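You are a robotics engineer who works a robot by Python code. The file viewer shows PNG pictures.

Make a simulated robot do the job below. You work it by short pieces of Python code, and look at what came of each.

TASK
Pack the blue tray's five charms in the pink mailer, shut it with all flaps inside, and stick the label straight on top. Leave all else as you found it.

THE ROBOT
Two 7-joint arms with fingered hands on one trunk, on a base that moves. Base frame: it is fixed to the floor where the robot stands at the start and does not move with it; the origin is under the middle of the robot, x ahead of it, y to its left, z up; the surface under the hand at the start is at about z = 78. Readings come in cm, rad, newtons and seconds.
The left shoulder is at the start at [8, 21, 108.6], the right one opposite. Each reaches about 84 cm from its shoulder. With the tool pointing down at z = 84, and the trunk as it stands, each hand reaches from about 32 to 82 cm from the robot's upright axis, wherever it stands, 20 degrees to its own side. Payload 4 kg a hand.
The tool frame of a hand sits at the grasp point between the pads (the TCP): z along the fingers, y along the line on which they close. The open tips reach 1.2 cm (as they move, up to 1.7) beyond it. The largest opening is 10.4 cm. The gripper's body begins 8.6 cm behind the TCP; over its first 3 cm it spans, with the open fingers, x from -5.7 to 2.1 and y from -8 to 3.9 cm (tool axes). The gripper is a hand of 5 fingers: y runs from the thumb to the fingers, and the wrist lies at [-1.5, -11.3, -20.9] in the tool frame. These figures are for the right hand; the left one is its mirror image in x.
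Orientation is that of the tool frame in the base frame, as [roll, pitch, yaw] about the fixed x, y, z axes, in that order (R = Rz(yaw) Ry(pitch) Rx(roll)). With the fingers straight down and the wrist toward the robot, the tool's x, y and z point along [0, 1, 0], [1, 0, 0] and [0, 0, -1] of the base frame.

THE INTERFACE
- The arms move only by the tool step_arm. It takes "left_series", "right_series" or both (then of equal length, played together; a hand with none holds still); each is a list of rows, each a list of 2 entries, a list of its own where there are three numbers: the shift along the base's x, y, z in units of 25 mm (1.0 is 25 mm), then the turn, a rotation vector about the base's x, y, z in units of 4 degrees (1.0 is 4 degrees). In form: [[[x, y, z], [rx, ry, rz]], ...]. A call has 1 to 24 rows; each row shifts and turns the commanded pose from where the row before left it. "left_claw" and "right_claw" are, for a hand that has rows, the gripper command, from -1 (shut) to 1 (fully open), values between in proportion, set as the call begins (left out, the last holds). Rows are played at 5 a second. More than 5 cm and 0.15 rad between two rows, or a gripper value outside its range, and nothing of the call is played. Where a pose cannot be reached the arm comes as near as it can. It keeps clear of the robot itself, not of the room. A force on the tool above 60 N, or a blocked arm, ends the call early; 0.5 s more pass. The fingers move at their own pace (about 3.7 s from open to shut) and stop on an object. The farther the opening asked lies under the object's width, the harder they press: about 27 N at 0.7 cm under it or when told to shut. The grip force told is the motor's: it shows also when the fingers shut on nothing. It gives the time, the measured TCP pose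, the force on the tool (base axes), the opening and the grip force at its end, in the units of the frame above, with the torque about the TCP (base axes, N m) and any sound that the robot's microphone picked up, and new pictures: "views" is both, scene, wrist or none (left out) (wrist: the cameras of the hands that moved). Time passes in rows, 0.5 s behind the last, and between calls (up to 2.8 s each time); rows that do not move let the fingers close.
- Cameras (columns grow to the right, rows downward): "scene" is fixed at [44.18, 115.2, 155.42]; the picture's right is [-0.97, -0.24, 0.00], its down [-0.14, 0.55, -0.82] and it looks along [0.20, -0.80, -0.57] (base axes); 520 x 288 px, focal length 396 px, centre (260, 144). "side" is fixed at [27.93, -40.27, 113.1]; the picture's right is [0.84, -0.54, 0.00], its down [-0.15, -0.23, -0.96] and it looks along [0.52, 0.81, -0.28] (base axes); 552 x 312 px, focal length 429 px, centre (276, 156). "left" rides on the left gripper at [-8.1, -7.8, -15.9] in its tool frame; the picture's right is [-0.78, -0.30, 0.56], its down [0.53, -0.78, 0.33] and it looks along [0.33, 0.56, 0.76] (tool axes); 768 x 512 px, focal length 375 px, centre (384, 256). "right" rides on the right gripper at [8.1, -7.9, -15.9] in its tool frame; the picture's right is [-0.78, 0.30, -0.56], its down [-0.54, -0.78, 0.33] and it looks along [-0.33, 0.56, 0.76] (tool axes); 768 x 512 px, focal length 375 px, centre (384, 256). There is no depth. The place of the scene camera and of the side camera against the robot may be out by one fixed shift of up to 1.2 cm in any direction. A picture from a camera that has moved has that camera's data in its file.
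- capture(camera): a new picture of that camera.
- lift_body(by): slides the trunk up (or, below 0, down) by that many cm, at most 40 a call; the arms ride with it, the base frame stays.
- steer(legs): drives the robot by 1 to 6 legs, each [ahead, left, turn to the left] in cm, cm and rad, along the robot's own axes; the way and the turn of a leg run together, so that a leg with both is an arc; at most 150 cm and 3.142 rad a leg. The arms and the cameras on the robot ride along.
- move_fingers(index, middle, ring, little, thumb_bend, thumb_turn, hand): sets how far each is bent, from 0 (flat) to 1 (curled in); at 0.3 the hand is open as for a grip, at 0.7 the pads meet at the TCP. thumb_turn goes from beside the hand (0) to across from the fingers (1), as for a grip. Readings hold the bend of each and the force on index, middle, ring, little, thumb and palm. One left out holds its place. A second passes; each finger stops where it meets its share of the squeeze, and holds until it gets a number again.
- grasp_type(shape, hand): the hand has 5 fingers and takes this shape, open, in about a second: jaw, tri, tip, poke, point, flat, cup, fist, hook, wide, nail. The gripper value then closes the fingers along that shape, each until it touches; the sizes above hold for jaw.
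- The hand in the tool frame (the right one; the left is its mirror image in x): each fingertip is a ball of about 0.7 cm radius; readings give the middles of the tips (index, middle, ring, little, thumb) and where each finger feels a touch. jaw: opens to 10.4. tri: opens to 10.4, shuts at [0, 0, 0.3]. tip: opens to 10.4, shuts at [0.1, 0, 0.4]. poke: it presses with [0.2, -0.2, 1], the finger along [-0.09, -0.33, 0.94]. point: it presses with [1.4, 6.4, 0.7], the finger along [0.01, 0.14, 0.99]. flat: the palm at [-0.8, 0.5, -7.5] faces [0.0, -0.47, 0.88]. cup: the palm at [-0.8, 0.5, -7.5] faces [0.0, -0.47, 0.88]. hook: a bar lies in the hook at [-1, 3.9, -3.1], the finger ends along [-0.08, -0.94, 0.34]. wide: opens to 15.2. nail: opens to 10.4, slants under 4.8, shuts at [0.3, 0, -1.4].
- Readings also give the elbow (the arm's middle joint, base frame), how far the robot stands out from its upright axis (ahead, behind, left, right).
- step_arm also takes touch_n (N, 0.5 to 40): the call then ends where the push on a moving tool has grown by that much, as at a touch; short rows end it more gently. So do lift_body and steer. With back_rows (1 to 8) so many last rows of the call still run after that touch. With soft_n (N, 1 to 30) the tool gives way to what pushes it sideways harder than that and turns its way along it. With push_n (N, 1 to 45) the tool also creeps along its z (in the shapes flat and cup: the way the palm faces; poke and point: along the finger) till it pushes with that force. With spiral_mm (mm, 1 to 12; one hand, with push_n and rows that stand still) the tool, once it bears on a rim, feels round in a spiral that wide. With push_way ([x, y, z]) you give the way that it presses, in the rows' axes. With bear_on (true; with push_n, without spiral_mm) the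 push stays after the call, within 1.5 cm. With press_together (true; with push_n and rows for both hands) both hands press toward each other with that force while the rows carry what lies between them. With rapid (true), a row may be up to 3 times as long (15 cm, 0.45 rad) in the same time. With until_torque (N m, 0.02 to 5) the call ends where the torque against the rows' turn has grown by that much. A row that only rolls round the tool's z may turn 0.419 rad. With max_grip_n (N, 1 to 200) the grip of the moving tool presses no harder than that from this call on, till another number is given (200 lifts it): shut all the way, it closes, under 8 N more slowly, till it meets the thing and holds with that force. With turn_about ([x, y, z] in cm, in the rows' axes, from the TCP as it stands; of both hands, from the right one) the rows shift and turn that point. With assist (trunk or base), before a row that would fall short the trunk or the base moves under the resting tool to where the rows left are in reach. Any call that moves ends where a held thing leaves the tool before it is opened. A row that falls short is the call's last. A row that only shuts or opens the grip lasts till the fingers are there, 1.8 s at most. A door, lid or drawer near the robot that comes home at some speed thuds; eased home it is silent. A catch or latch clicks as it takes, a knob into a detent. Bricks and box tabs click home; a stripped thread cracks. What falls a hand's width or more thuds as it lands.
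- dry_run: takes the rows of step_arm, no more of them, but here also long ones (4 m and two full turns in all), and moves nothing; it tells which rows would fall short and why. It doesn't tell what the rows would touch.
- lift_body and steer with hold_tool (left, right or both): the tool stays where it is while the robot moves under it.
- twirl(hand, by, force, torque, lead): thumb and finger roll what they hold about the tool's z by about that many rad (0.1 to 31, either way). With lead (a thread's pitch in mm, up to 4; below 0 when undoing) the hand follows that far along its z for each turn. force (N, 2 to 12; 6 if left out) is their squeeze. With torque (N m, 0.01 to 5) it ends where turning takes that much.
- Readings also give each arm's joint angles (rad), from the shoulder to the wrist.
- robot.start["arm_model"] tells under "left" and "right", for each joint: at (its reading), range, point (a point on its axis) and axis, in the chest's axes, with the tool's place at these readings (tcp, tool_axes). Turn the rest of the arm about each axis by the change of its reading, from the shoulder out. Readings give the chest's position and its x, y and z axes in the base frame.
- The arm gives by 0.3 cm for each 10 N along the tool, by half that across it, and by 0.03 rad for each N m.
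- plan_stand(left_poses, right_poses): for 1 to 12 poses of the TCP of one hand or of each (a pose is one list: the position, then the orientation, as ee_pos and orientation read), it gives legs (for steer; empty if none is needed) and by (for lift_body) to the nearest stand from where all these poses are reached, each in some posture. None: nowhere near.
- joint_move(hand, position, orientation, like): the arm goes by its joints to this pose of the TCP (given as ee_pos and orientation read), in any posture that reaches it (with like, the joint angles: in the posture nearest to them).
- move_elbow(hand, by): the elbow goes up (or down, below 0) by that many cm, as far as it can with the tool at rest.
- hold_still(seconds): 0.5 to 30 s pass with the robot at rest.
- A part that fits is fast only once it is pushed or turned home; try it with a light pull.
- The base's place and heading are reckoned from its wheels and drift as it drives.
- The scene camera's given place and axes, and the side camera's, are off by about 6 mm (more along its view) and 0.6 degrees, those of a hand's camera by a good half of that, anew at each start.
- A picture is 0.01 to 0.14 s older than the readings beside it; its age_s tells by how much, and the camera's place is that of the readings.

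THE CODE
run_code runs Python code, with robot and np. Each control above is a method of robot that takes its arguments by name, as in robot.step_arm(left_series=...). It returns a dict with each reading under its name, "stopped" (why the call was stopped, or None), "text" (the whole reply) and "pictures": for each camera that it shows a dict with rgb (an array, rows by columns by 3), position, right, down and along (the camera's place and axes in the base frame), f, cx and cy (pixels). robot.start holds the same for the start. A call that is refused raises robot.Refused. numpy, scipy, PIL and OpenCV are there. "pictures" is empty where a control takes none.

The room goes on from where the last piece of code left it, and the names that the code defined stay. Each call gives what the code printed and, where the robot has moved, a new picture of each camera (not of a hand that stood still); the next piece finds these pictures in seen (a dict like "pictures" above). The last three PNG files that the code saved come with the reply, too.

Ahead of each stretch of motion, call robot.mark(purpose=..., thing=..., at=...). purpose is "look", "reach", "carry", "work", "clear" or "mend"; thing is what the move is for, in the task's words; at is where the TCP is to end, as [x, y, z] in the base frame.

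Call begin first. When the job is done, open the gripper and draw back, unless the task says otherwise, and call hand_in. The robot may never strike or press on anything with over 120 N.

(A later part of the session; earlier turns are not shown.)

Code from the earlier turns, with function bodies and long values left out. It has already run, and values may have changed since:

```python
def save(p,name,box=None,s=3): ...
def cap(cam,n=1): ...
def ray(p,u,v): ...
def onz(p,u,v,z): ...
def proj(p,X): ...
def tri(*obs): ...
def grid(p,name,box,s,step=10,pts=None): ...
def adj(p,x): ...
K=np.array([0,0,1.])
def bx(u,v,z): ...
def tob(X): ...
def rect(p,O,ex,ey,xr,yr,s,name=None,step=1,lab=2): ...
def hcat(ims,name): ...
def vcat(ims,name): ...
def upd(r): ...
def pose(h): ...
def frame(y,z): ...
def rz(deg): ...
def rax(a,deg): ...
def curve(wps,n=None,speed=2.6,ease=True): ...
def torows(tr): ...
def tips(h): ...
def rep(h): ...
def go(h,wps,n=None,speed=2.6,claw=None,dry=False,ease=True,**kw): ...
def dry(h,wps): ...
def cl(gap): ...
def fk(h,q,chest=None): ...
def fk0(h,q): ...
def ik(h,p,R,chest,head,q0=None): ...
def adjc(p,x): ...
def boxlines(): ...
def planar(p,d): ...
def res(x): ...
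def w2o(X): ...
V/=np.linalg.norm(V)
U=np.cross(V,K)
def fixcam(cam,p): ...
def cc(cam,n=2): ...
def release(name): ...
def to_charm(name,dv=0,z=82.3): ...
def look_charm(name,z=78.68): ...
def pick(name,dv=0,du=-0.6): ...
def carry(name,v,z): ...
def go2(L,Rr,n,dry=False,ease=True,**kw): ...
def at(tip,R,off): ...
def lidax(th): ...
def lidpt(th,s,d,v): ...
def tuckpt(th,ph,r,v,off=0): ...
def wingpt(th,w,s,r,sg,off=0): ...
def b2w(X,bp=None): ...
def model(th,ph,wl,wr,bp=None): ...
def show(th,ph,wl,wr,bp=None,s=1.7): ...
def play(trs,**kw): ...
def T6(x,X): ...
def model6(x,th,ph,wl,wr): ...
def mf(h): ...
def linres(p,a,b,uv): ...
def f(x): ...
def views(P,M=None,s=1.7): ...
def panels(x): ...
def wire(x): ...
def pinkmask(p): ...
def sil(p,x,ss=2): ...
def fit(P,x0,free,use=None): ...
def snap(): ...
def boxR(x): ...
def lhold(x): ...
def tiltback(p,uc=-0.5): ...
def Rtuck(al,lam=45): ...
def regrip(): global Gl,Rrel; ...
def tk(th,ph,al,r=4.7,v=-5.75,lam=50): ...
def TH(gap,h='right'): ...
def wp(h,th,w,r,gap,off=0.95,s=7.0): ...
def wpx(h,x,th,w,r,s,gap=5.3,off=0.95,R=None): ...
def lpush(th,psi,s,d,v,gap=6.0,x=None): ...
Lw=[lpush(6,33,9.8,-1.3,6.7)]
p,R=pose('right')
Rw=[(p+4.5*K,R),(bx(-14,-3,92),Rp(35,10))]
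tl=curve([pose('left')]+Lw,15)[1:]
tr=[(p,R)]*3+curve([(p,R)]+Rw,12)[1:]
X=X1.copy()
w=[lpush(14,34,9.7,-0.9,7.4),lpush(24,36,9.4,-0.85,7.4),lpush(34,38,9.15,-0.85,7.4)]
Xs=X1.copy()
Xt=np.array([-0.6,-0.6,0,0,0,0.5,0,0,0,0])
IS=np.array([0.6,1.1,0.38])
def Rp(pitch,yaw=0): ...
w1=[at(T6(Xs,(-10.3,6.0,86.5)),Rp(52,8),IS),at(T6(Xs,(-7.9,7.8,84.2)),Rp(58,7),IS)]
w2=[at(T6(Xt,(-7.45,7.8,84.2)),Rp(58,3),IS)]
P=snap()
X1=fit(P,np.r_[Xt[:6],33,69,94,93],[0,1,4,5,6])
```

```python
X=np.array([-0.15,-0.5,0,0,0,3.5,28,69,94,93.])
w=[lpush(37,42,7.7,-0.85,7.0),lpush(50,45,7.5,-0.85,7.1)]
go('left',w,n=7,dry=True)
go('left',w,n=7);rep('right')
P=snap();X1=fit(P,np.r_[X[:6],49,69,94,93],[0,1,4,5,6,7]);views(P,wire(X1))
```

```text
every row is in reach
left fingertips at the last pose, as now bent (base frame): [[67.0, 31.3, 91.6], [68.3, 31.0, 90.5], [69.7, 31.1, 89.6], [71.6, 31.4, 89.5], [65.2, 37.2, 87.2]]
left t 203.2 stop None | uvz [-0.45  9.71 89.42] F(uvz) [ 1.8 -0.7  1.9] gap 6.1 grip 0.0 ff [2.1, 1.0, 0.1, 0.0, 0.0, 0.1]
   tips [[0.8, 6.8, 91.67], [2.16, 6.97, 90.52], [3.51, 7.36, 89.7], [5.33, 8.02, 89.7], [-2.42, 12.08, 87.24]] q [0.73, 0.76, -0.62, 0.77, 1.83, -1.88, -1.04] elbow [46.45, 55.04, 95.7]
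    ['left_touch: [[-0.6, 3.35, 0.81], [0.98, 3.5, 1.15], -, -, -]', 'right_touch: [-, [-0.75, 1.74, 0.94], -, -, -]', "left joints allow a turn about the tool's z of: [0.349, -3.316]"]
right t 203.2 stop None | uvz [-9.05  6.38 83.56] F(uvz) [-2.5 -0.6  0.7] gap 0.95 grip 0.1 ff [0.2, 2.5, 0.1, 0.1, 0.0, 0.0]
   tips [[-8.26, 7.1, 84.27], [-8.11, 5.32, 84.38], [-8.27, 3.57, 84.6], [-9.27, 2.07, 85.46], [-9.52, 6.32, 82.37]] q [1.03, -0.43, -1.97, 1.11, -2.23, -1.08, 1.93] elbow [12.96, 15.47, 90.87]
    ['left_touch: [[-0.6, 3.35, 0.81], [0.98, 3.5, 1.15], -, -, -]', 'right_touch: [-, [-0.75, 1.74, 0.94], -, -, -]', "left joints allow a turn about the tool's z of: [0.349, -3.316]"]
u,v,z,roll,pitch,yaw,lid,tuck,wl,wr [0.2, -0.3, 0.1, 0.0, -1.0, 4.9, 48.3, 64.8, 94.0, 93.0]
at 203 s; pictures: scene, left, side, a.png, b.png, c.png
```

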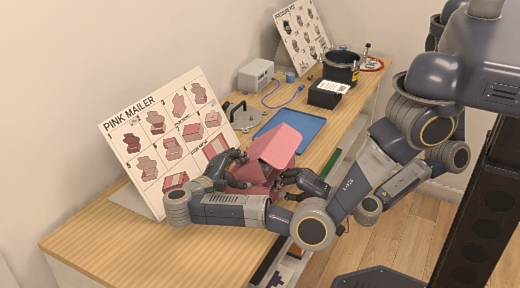

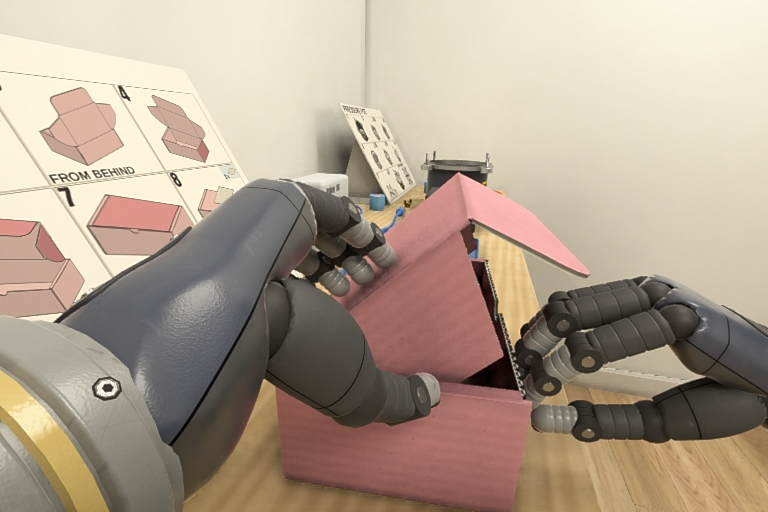

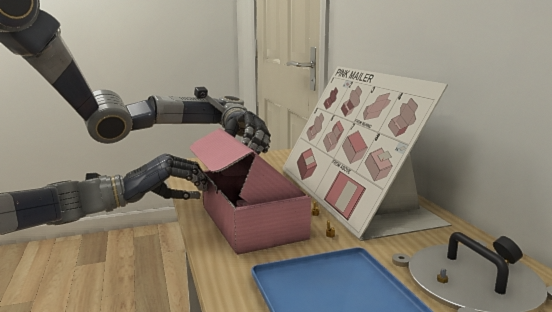

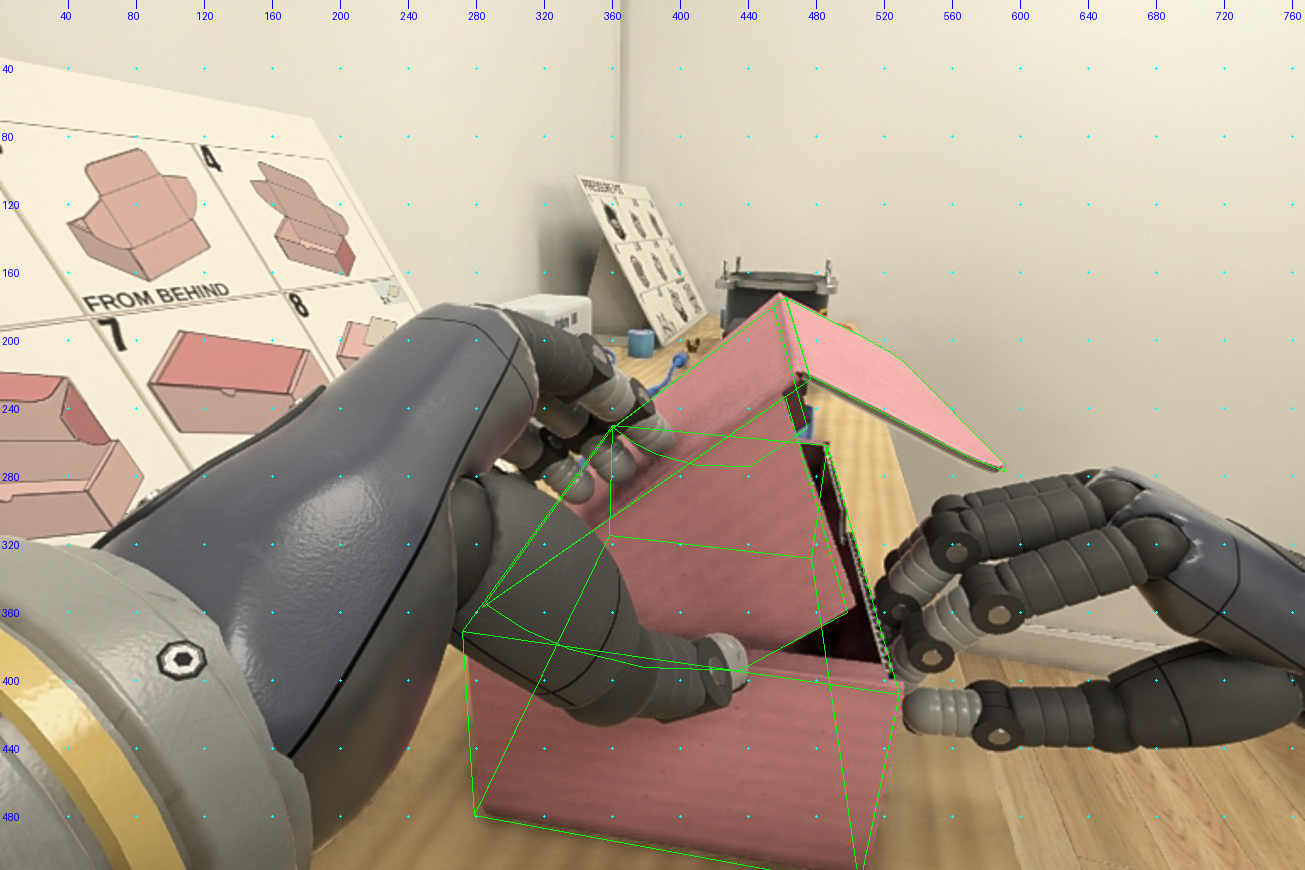

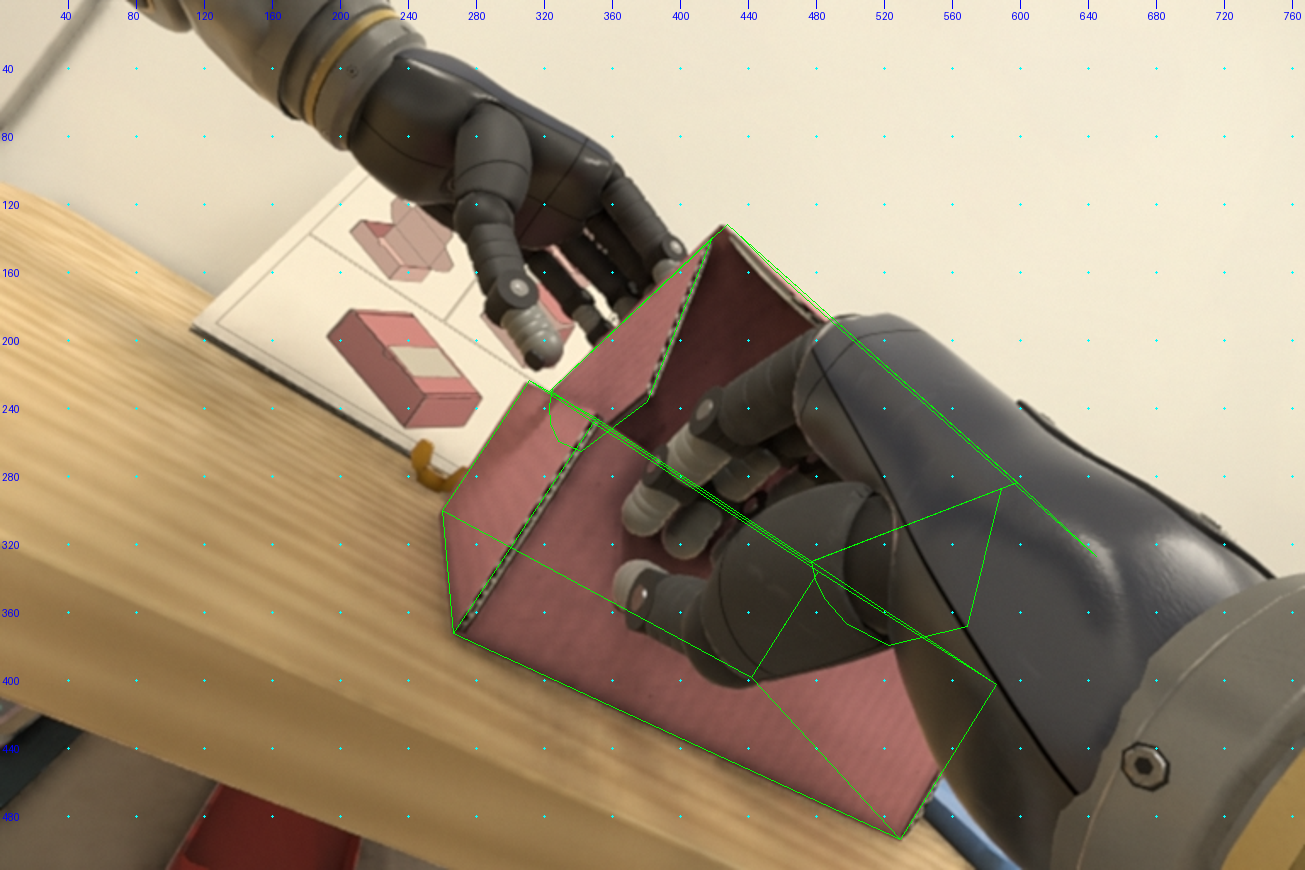

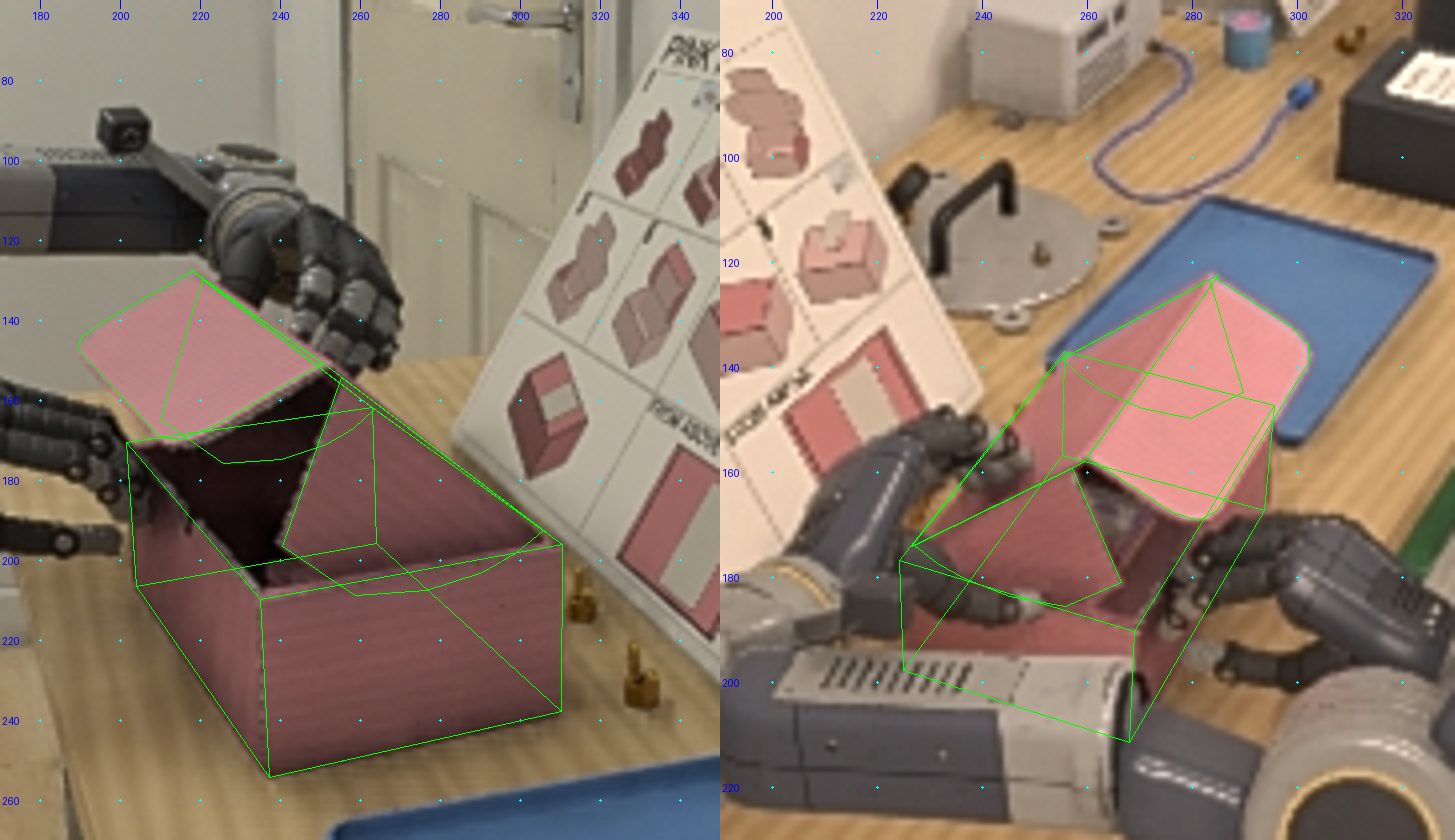

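```python
X=np.array([0.05,-0.35,0,0,0,4.8,48,67,94,93.])
def beak(th,ph,pitch,off,r=4.2,v=4.3): return at(T6(X,tuckpt(th,ph,r,v,off)),Rp(pitch,X[5]+4),np.array([0,-0.05,0.3]))
Rw=[(bx(-13.3,5,85),Rp(55,6)),(bx(-13,3.6,92),Rp(46,8)),beak(54,67,40,3.0),beak(54,67,40,1.3)]
Lw=[lpush(55,47,7.35,-0.85,7.1)]
fw=[beak(54,82,46,1.05),beak(54,97,53,1.0),beak(54,111,60,1.1)]
dry('right',Rw+fw)
robot.mark(purpose='reach',thing="mailer's front flap",at=Rw[-1][0].tolist())
go2(Lw,Rw,13,right_claw=-1,max_grip_n=10)
P=snap();X1=fit(P,np.r_[X[:6],54,67,94,93],[0,1,5,6,7]);views(P,wire(X1))
```

```text
every row is in reach
right fingertips at the last pose, as now bent (base frame): [[60.1, 30.5, 90.8], [60.0, 28.8, 91.0], [59.5, 27.1, 91.2], [58.4, 25.7, 92.0], [58.8, 30.0, 88.9]]
left t 206.6 stop None | uvz [-0.72  9.5  88.97] F(uvz) [-0.3 -1.6  1.4] gap 6.11 grip 0.1 ff [2.0, 0.2, 0.1, 0.1, 0.1, 0.0]
   tips [[0.28, 6.6, 91.11], [1.7, 6.66, 90.18], [3.21, 7.15, 89.47], [5.02, 7.8, 89.62], [-2.54, 11.92, 86.71]] q [0.75, 0.74, -0.63, 0.83, 1.8, -1.86, -1.09] elbow [45.4, 55.32, 95.2]
    ['left_touch: [[-0.5, 3.44, 0.78], -, -, -, -]', "left joints allow a turn about the tool's z of: [0.349, -3.491]", "right joints allow a turn about the tool's z of: [0.0, -3.316]"]
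right t 206.6 stop None | uvz [-8.69  3.2  92.95] F(uvz) [-0.4 -0.7  0.3] gap 0.01 grip 2.8 ff [0.0, 0.1, 0.0, 0.0, 0.0, 0.1]
   tips [[-8.11, 3.86, 92.81], [-8.01, 2.21, 92.85], [-7.99, 0.42, 93.12], [-8.46, -1.02, 94.3], [-8.94, 3.23, 92.28]] q [0.87, -0.45, -1.85, 1.77, -1.42, -0.88, 0.94] elbow [11.38, 15.5, 91.38]
    ['left_touch: [[-0.5, 3.44, 0.78], -, -, -, -]', "left joints allow a turn about the tool's z of: [0.349, -3.491]", "right joints allow a turn about the tool's z of: [0.0, -3.316]"]
u,v,z,roll,pitch,yaw,lid,tuck,wl,wr [-0.1, -0.6, 0.0, 0.0, 0.0, 5.5, 52.3, 71.6, 94.0, 93.0]
at 209 s; pictures: scene, right, left, side, a.png, b.png, c.png
```

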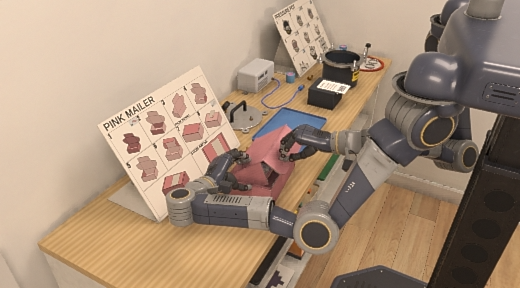

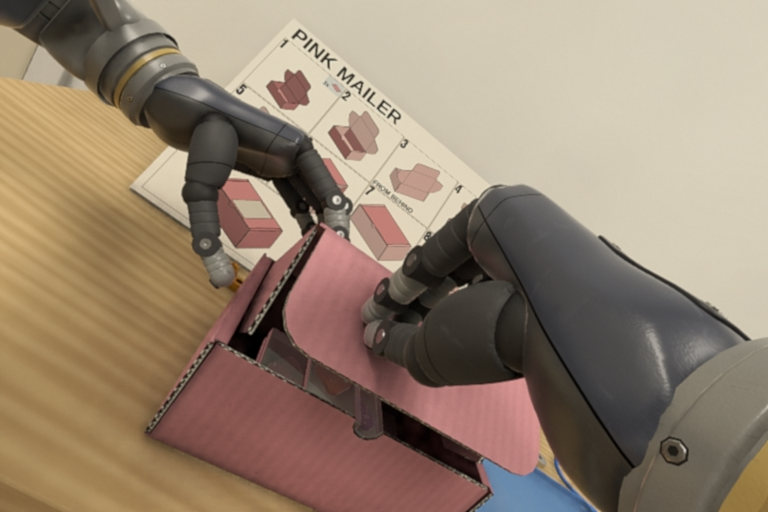

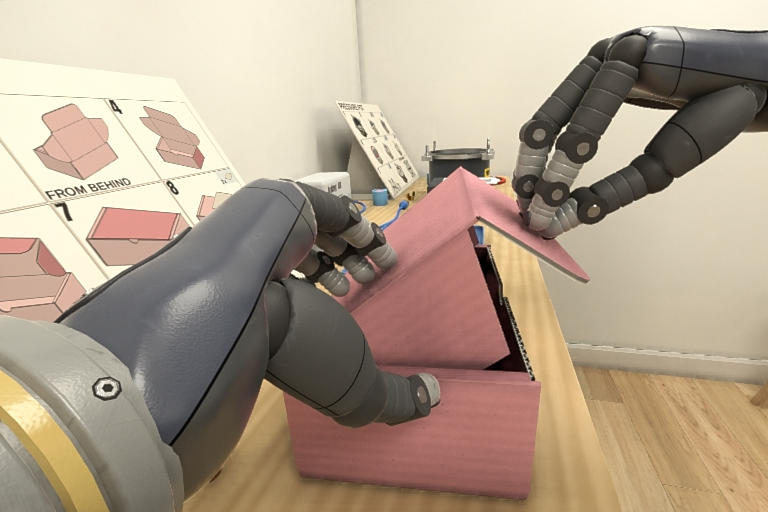

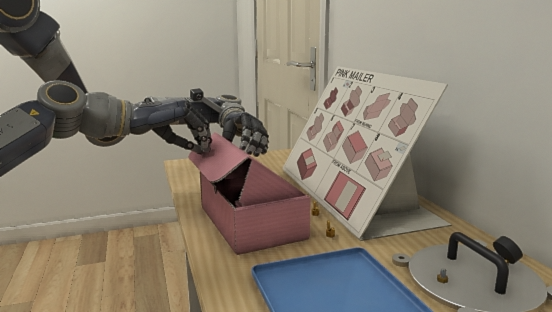

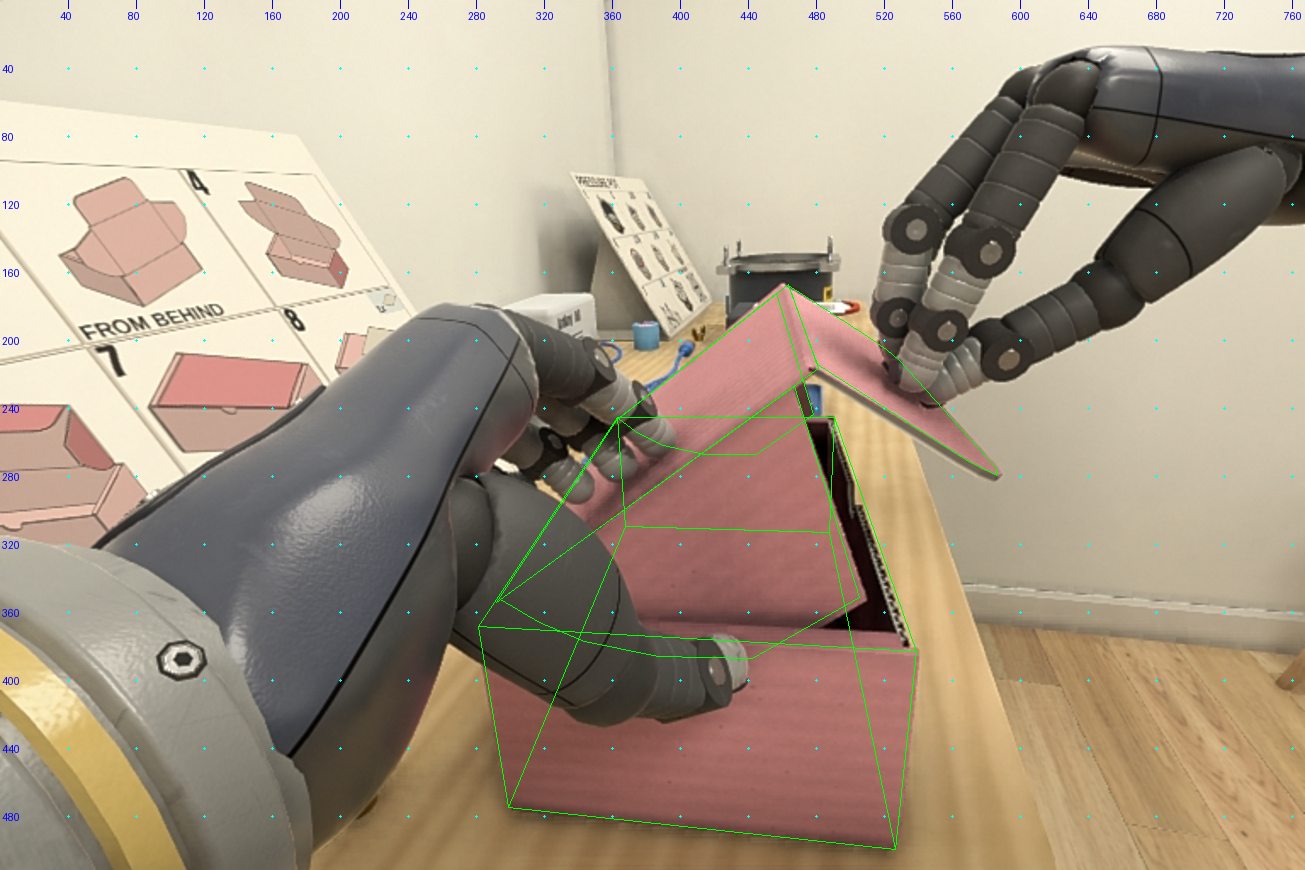

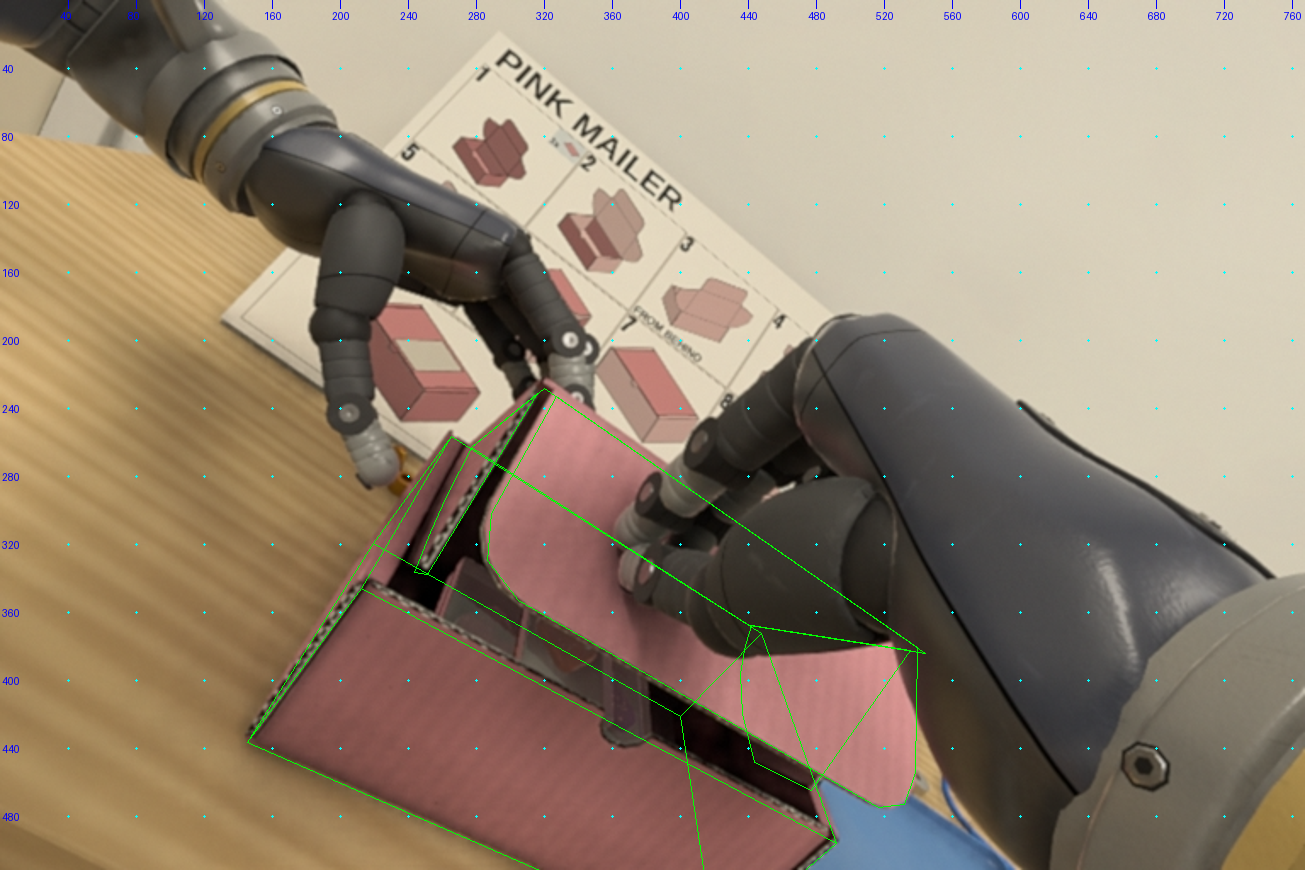

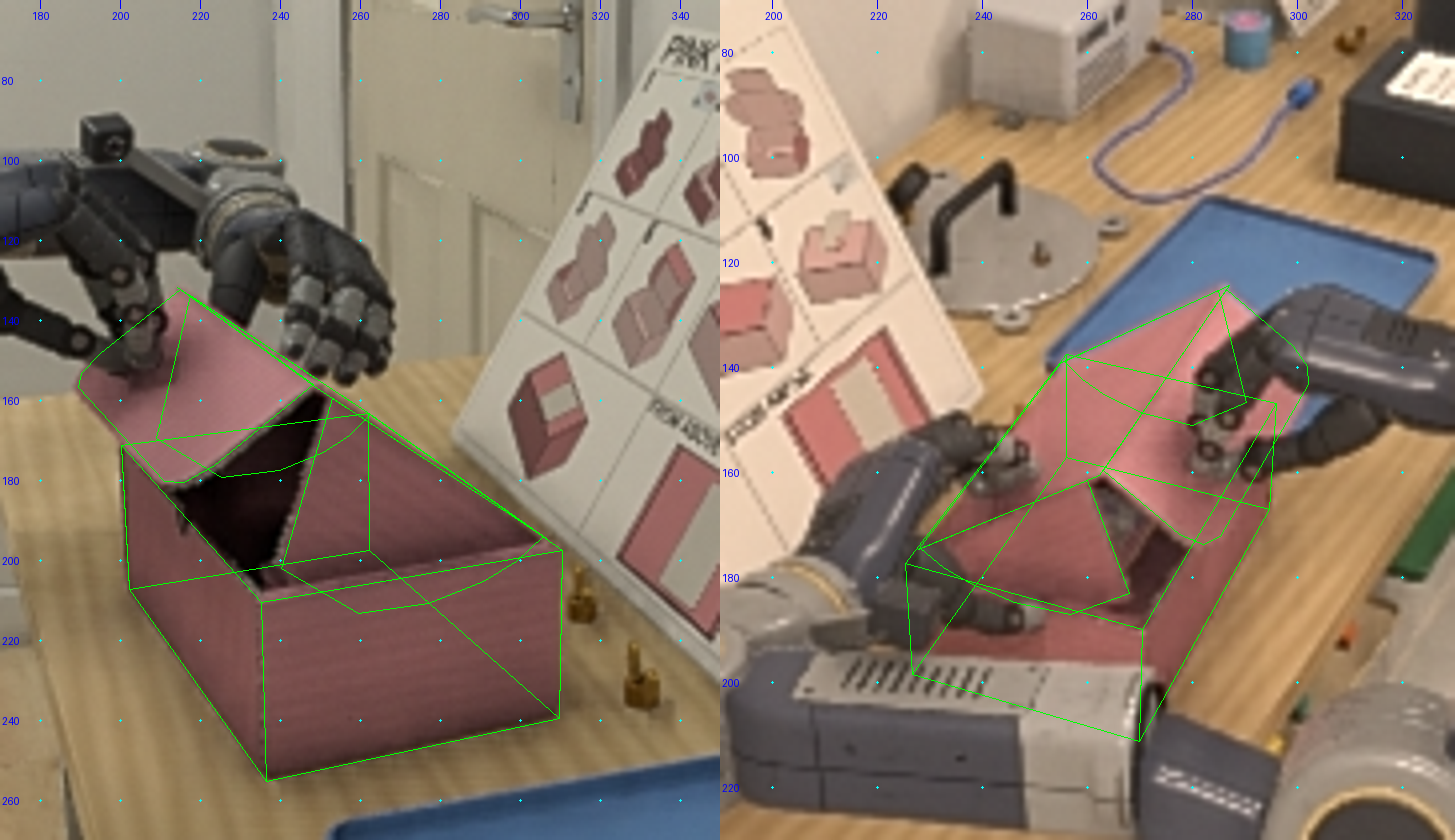

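```python
X=np.array([0.0,-0.5,0,0,0,5.3,53,70,94,93.])
fw=[beak(53.5,82,46,1.0,r=4.3,v=4.9),beak(53.5,97,53,0.95,r=4.3,v=5.4),beak(53.5,111,60,0.95,r=4.3,v=5.7)]
robot.mark(purpose='work',thing="mailer's front flap",at=fw[-1][0].tolist())
go('right',fw,n=8);rep('left')
P=snap();X1=fit(P,np.r_[X[:6],54,108,94,93],[0,1,5,6,7]);views(P,wire(X1))
print('tip',tuckpt(X1[6],X1[7],6.85,0))
```

```text
right t 212.1 stop None | uvz [-6.63  4.69 90.22] F(uvz) [-1.8  0.3  1.6] gap 0.01 grip 2.9 ff [0.0, 0.0, 0.0, 0.0, 0.1, 0.0]
   tips [[-6.26, 5.29, 90.21], [-6.1, 3.69, 90.26], [-5.99, 1.9, 90.45], [-6.81, 0.39, 91.31], [-6.72, 4.65, 89.43]] q [0.94, -0.25, -1.99, 1.45, -1.97, -0.91, 1.7] elbow [14.28, 10.31, 89.25]
    ['left_touch: [[-0.58, 3.33, 0.76], -, -, -, -]', "right joints allow a turn about the tool's z of: [1.92, -0.873]"]
left t 212.1 stop None | uvz [-0.7   9.53 88.95] F(uvz) [ 0.8 -0.4 -0.2] gap 6.06 grip 0.1 ff [0.8, 0.0, 0.1, 0.0, 0.0, 0.0]
   tips [[0.3, 6.63, 91.09], [1.73, 6.7, 90.15], [3.24, 7.19, 89.45], [5.05, 7.84, 89.6], [-2.52, 11.96, 86.69]] q [0.75, 0.74, -0.63, 0.83, 1.8, -1.86, -1.09] elbow [45.4, 55.32, 95.2]
    ['left_touch: [[-0.58, 3.33, 0.76], -, -, -, -]', "right joints allow a turn about the tool's z of: [1.92, -0.873]"]
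u,v,z,roll,pitch,yaw,lid,tuck,wl,wr [-0.1, -0.5, 0.0, 0.0, 0.0, 5.2, 52.4, 119.8, 94.0, 93.0]
tip [-4.71560688  0.         87.32264694]
at 213 s; pictures: scene, right, side, a.png, b.png, c.png
```

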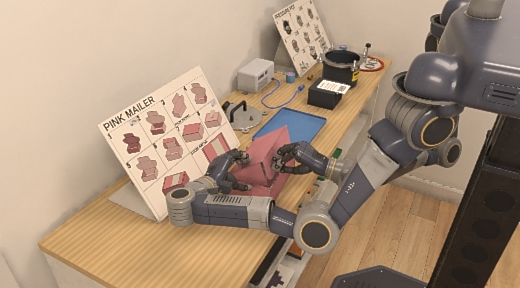

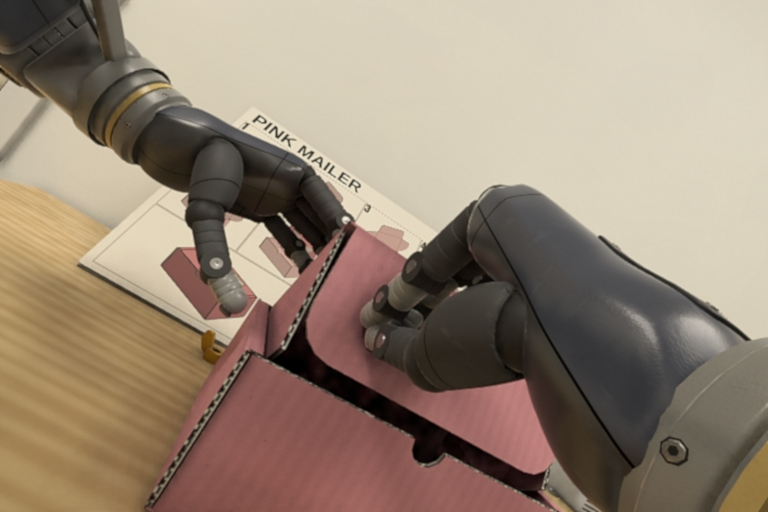

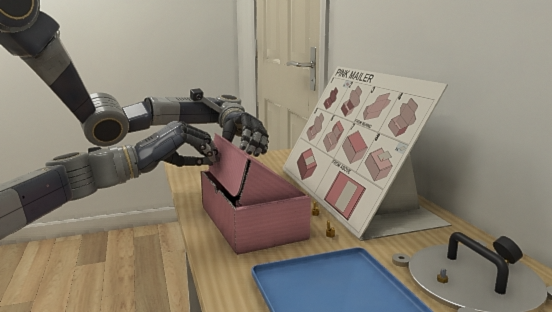

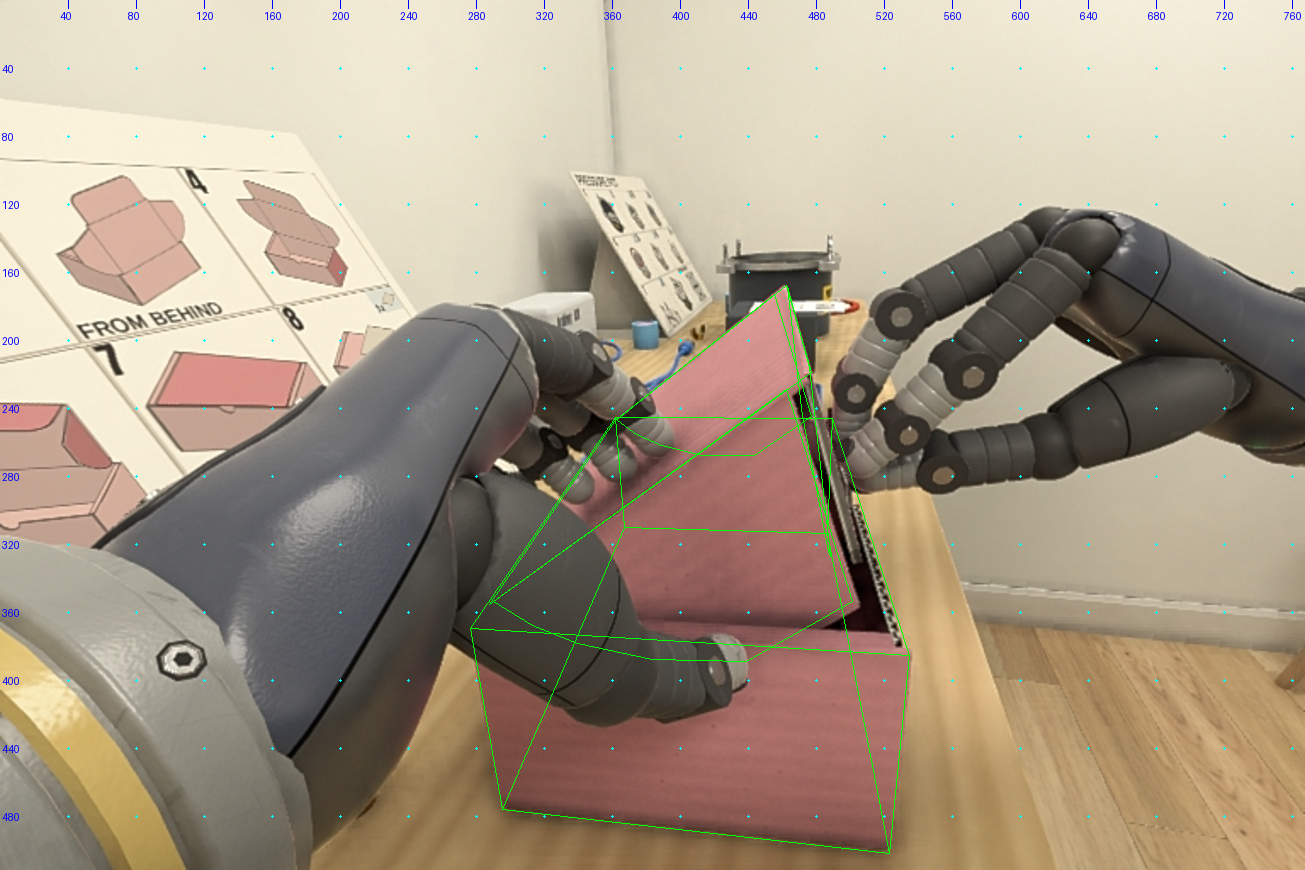

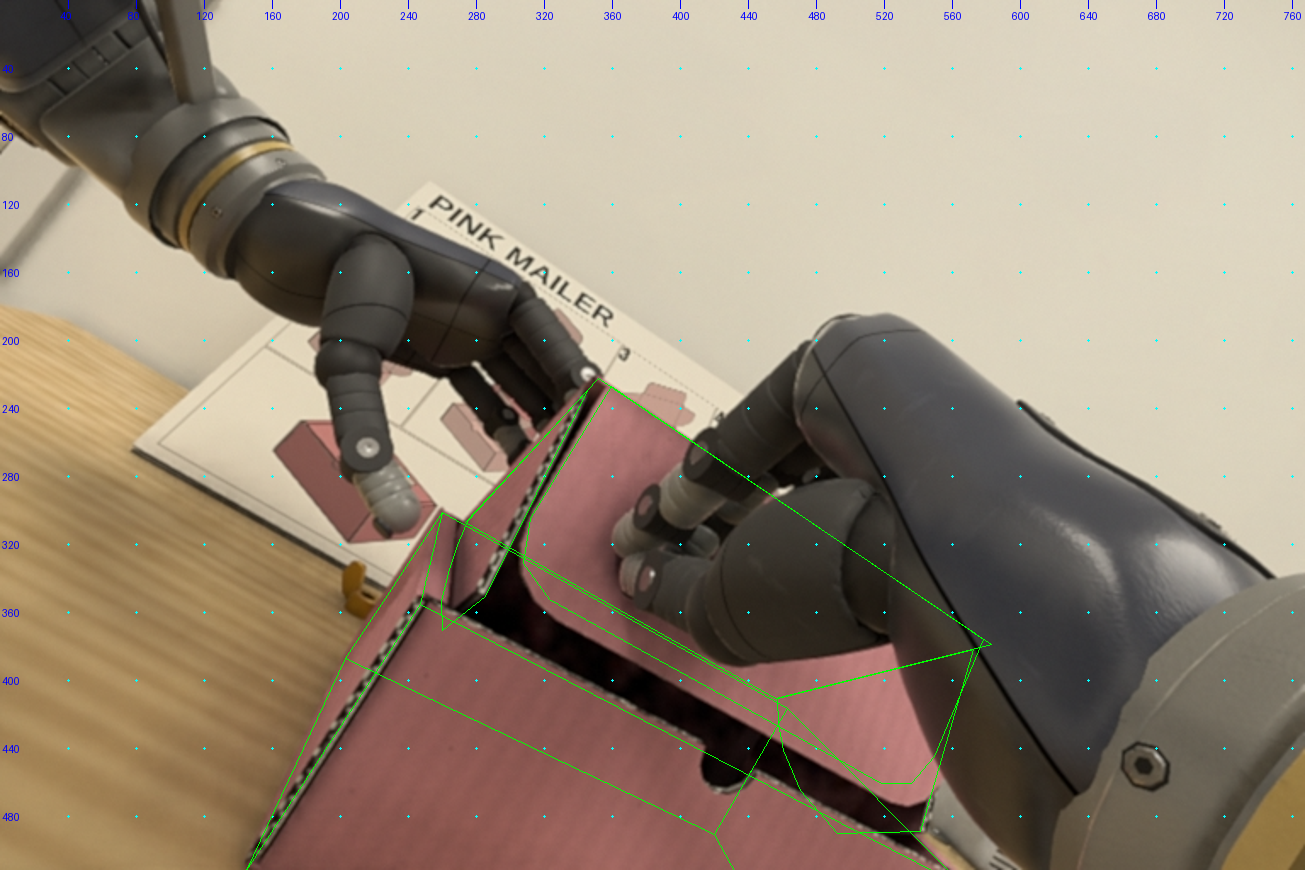

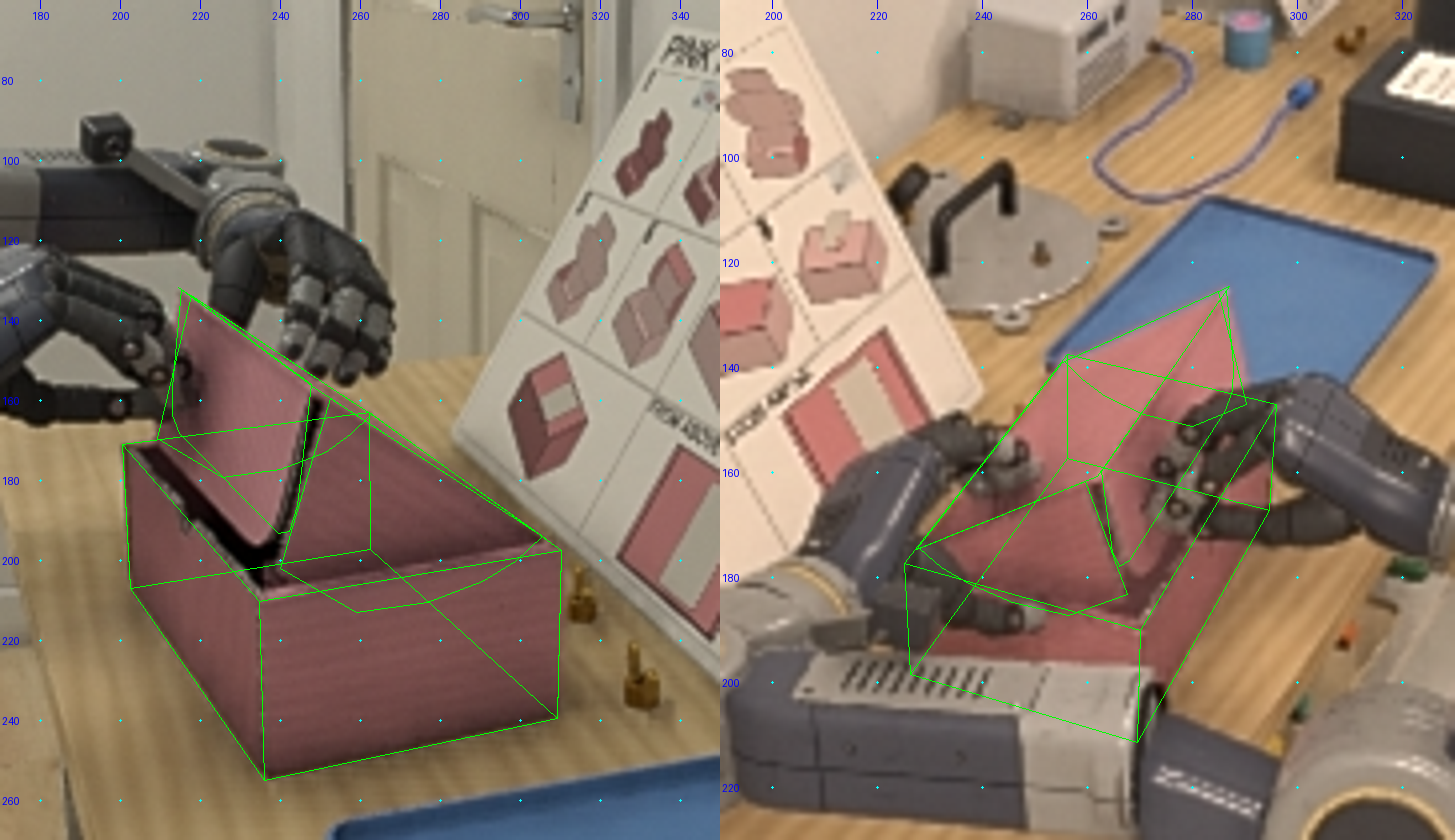

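```python
X[0]=-0.1
Lw=[lpush(59,48,7.35,-0.55,7.1),lpush(65,50,7.35,-0.5,7.1)]
Rw=[beak(59,111,61,0.95,r=4.1,v=5.7),beak(65,109,62,0.95,r=3.6,v=5.7)]
robot.mark(purpose='work',thing="mailer's lid",at=Lw[-1][0].tolist())
go2(Lw,Rw,7)
P=snap();X1=fit(P,np.r_[X[:6],64,109,94,93],[0,1,5,6]);views(P,wire(X1))
```

```text
left t 214.6 stop None | uvz [-1.32  9.63 87.65] F(uvz) [3.4 0.9 4.5] gap 6.12 grip 0.0 ff [1.6, 3.6, 0.0, 0.0, 0.1, 0.0]
   tips [[-0.75, 6.58, 89.73], [0.82, 6.67, 89.07], [2.44, 7.17, 88.68], [4.2, 7.78, 89.2], [-2.69, 12.23, 85.27]] q [0.79, 0.69, -0.64, 0.94, 1.73, -1.84, -1.23] elbow [43.93, 55.58, 94.43]
    ['left_touch: [[-0.59, 3.32, 0.8], [1.0, 3.71, 1.19], -, -, -]', 'right_touch: [[0.34, 0.15, 0.65], -, -, -, -]', "left joints allow a turn about the tool's z of: [0.524, -4.014]", "right joints allow a turn about the tool's z of: [1.745, -5.411]"]
right t 214.6 stop None | uvz [-7.48  4.32 88.3 ] F(uvz) [-2.9 -0.3 -1. ] gap 0.01 grip 3.1 ff [4.1, 0.0, 0.1, 0.0, 0.0, 0.1]
   tips [[-7.37, 5.05, 88.2], [-6.95, 3.32, 88.36], [-6.84, 1.53, 88.55], [-7.69, 0.02, 89.38], [-7.68, 4.07, 87.45]] q [0.91, -0.21, -2.0, 1.39, -2.02, -0.97, 1.79] elbow [14.73, 9.14, 89.06]
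    ['left_touch: [[-0.59, 3.32, 0.8], [1.0, 3.71, 1.19], -, -, -]', 'right_touch: [[0.34, 0.15, 0.65], -, -, -, -]', "left joints allow a turn about the tool's z of: [0.524, -4.014]", "right joints allow a turn about the tool's z of: [1.745, -5.411]"]
u,v,z,roll,pitch,yaw,lid,tuck,wl,wr [-0.1, -0.5, 0.0, 0.0, 0.0, 5.4, 65.4, 109.0, 94.0, 93.0]
at 215 s; pictures: scene, right, left, side, a.png, b.png, c.png
```

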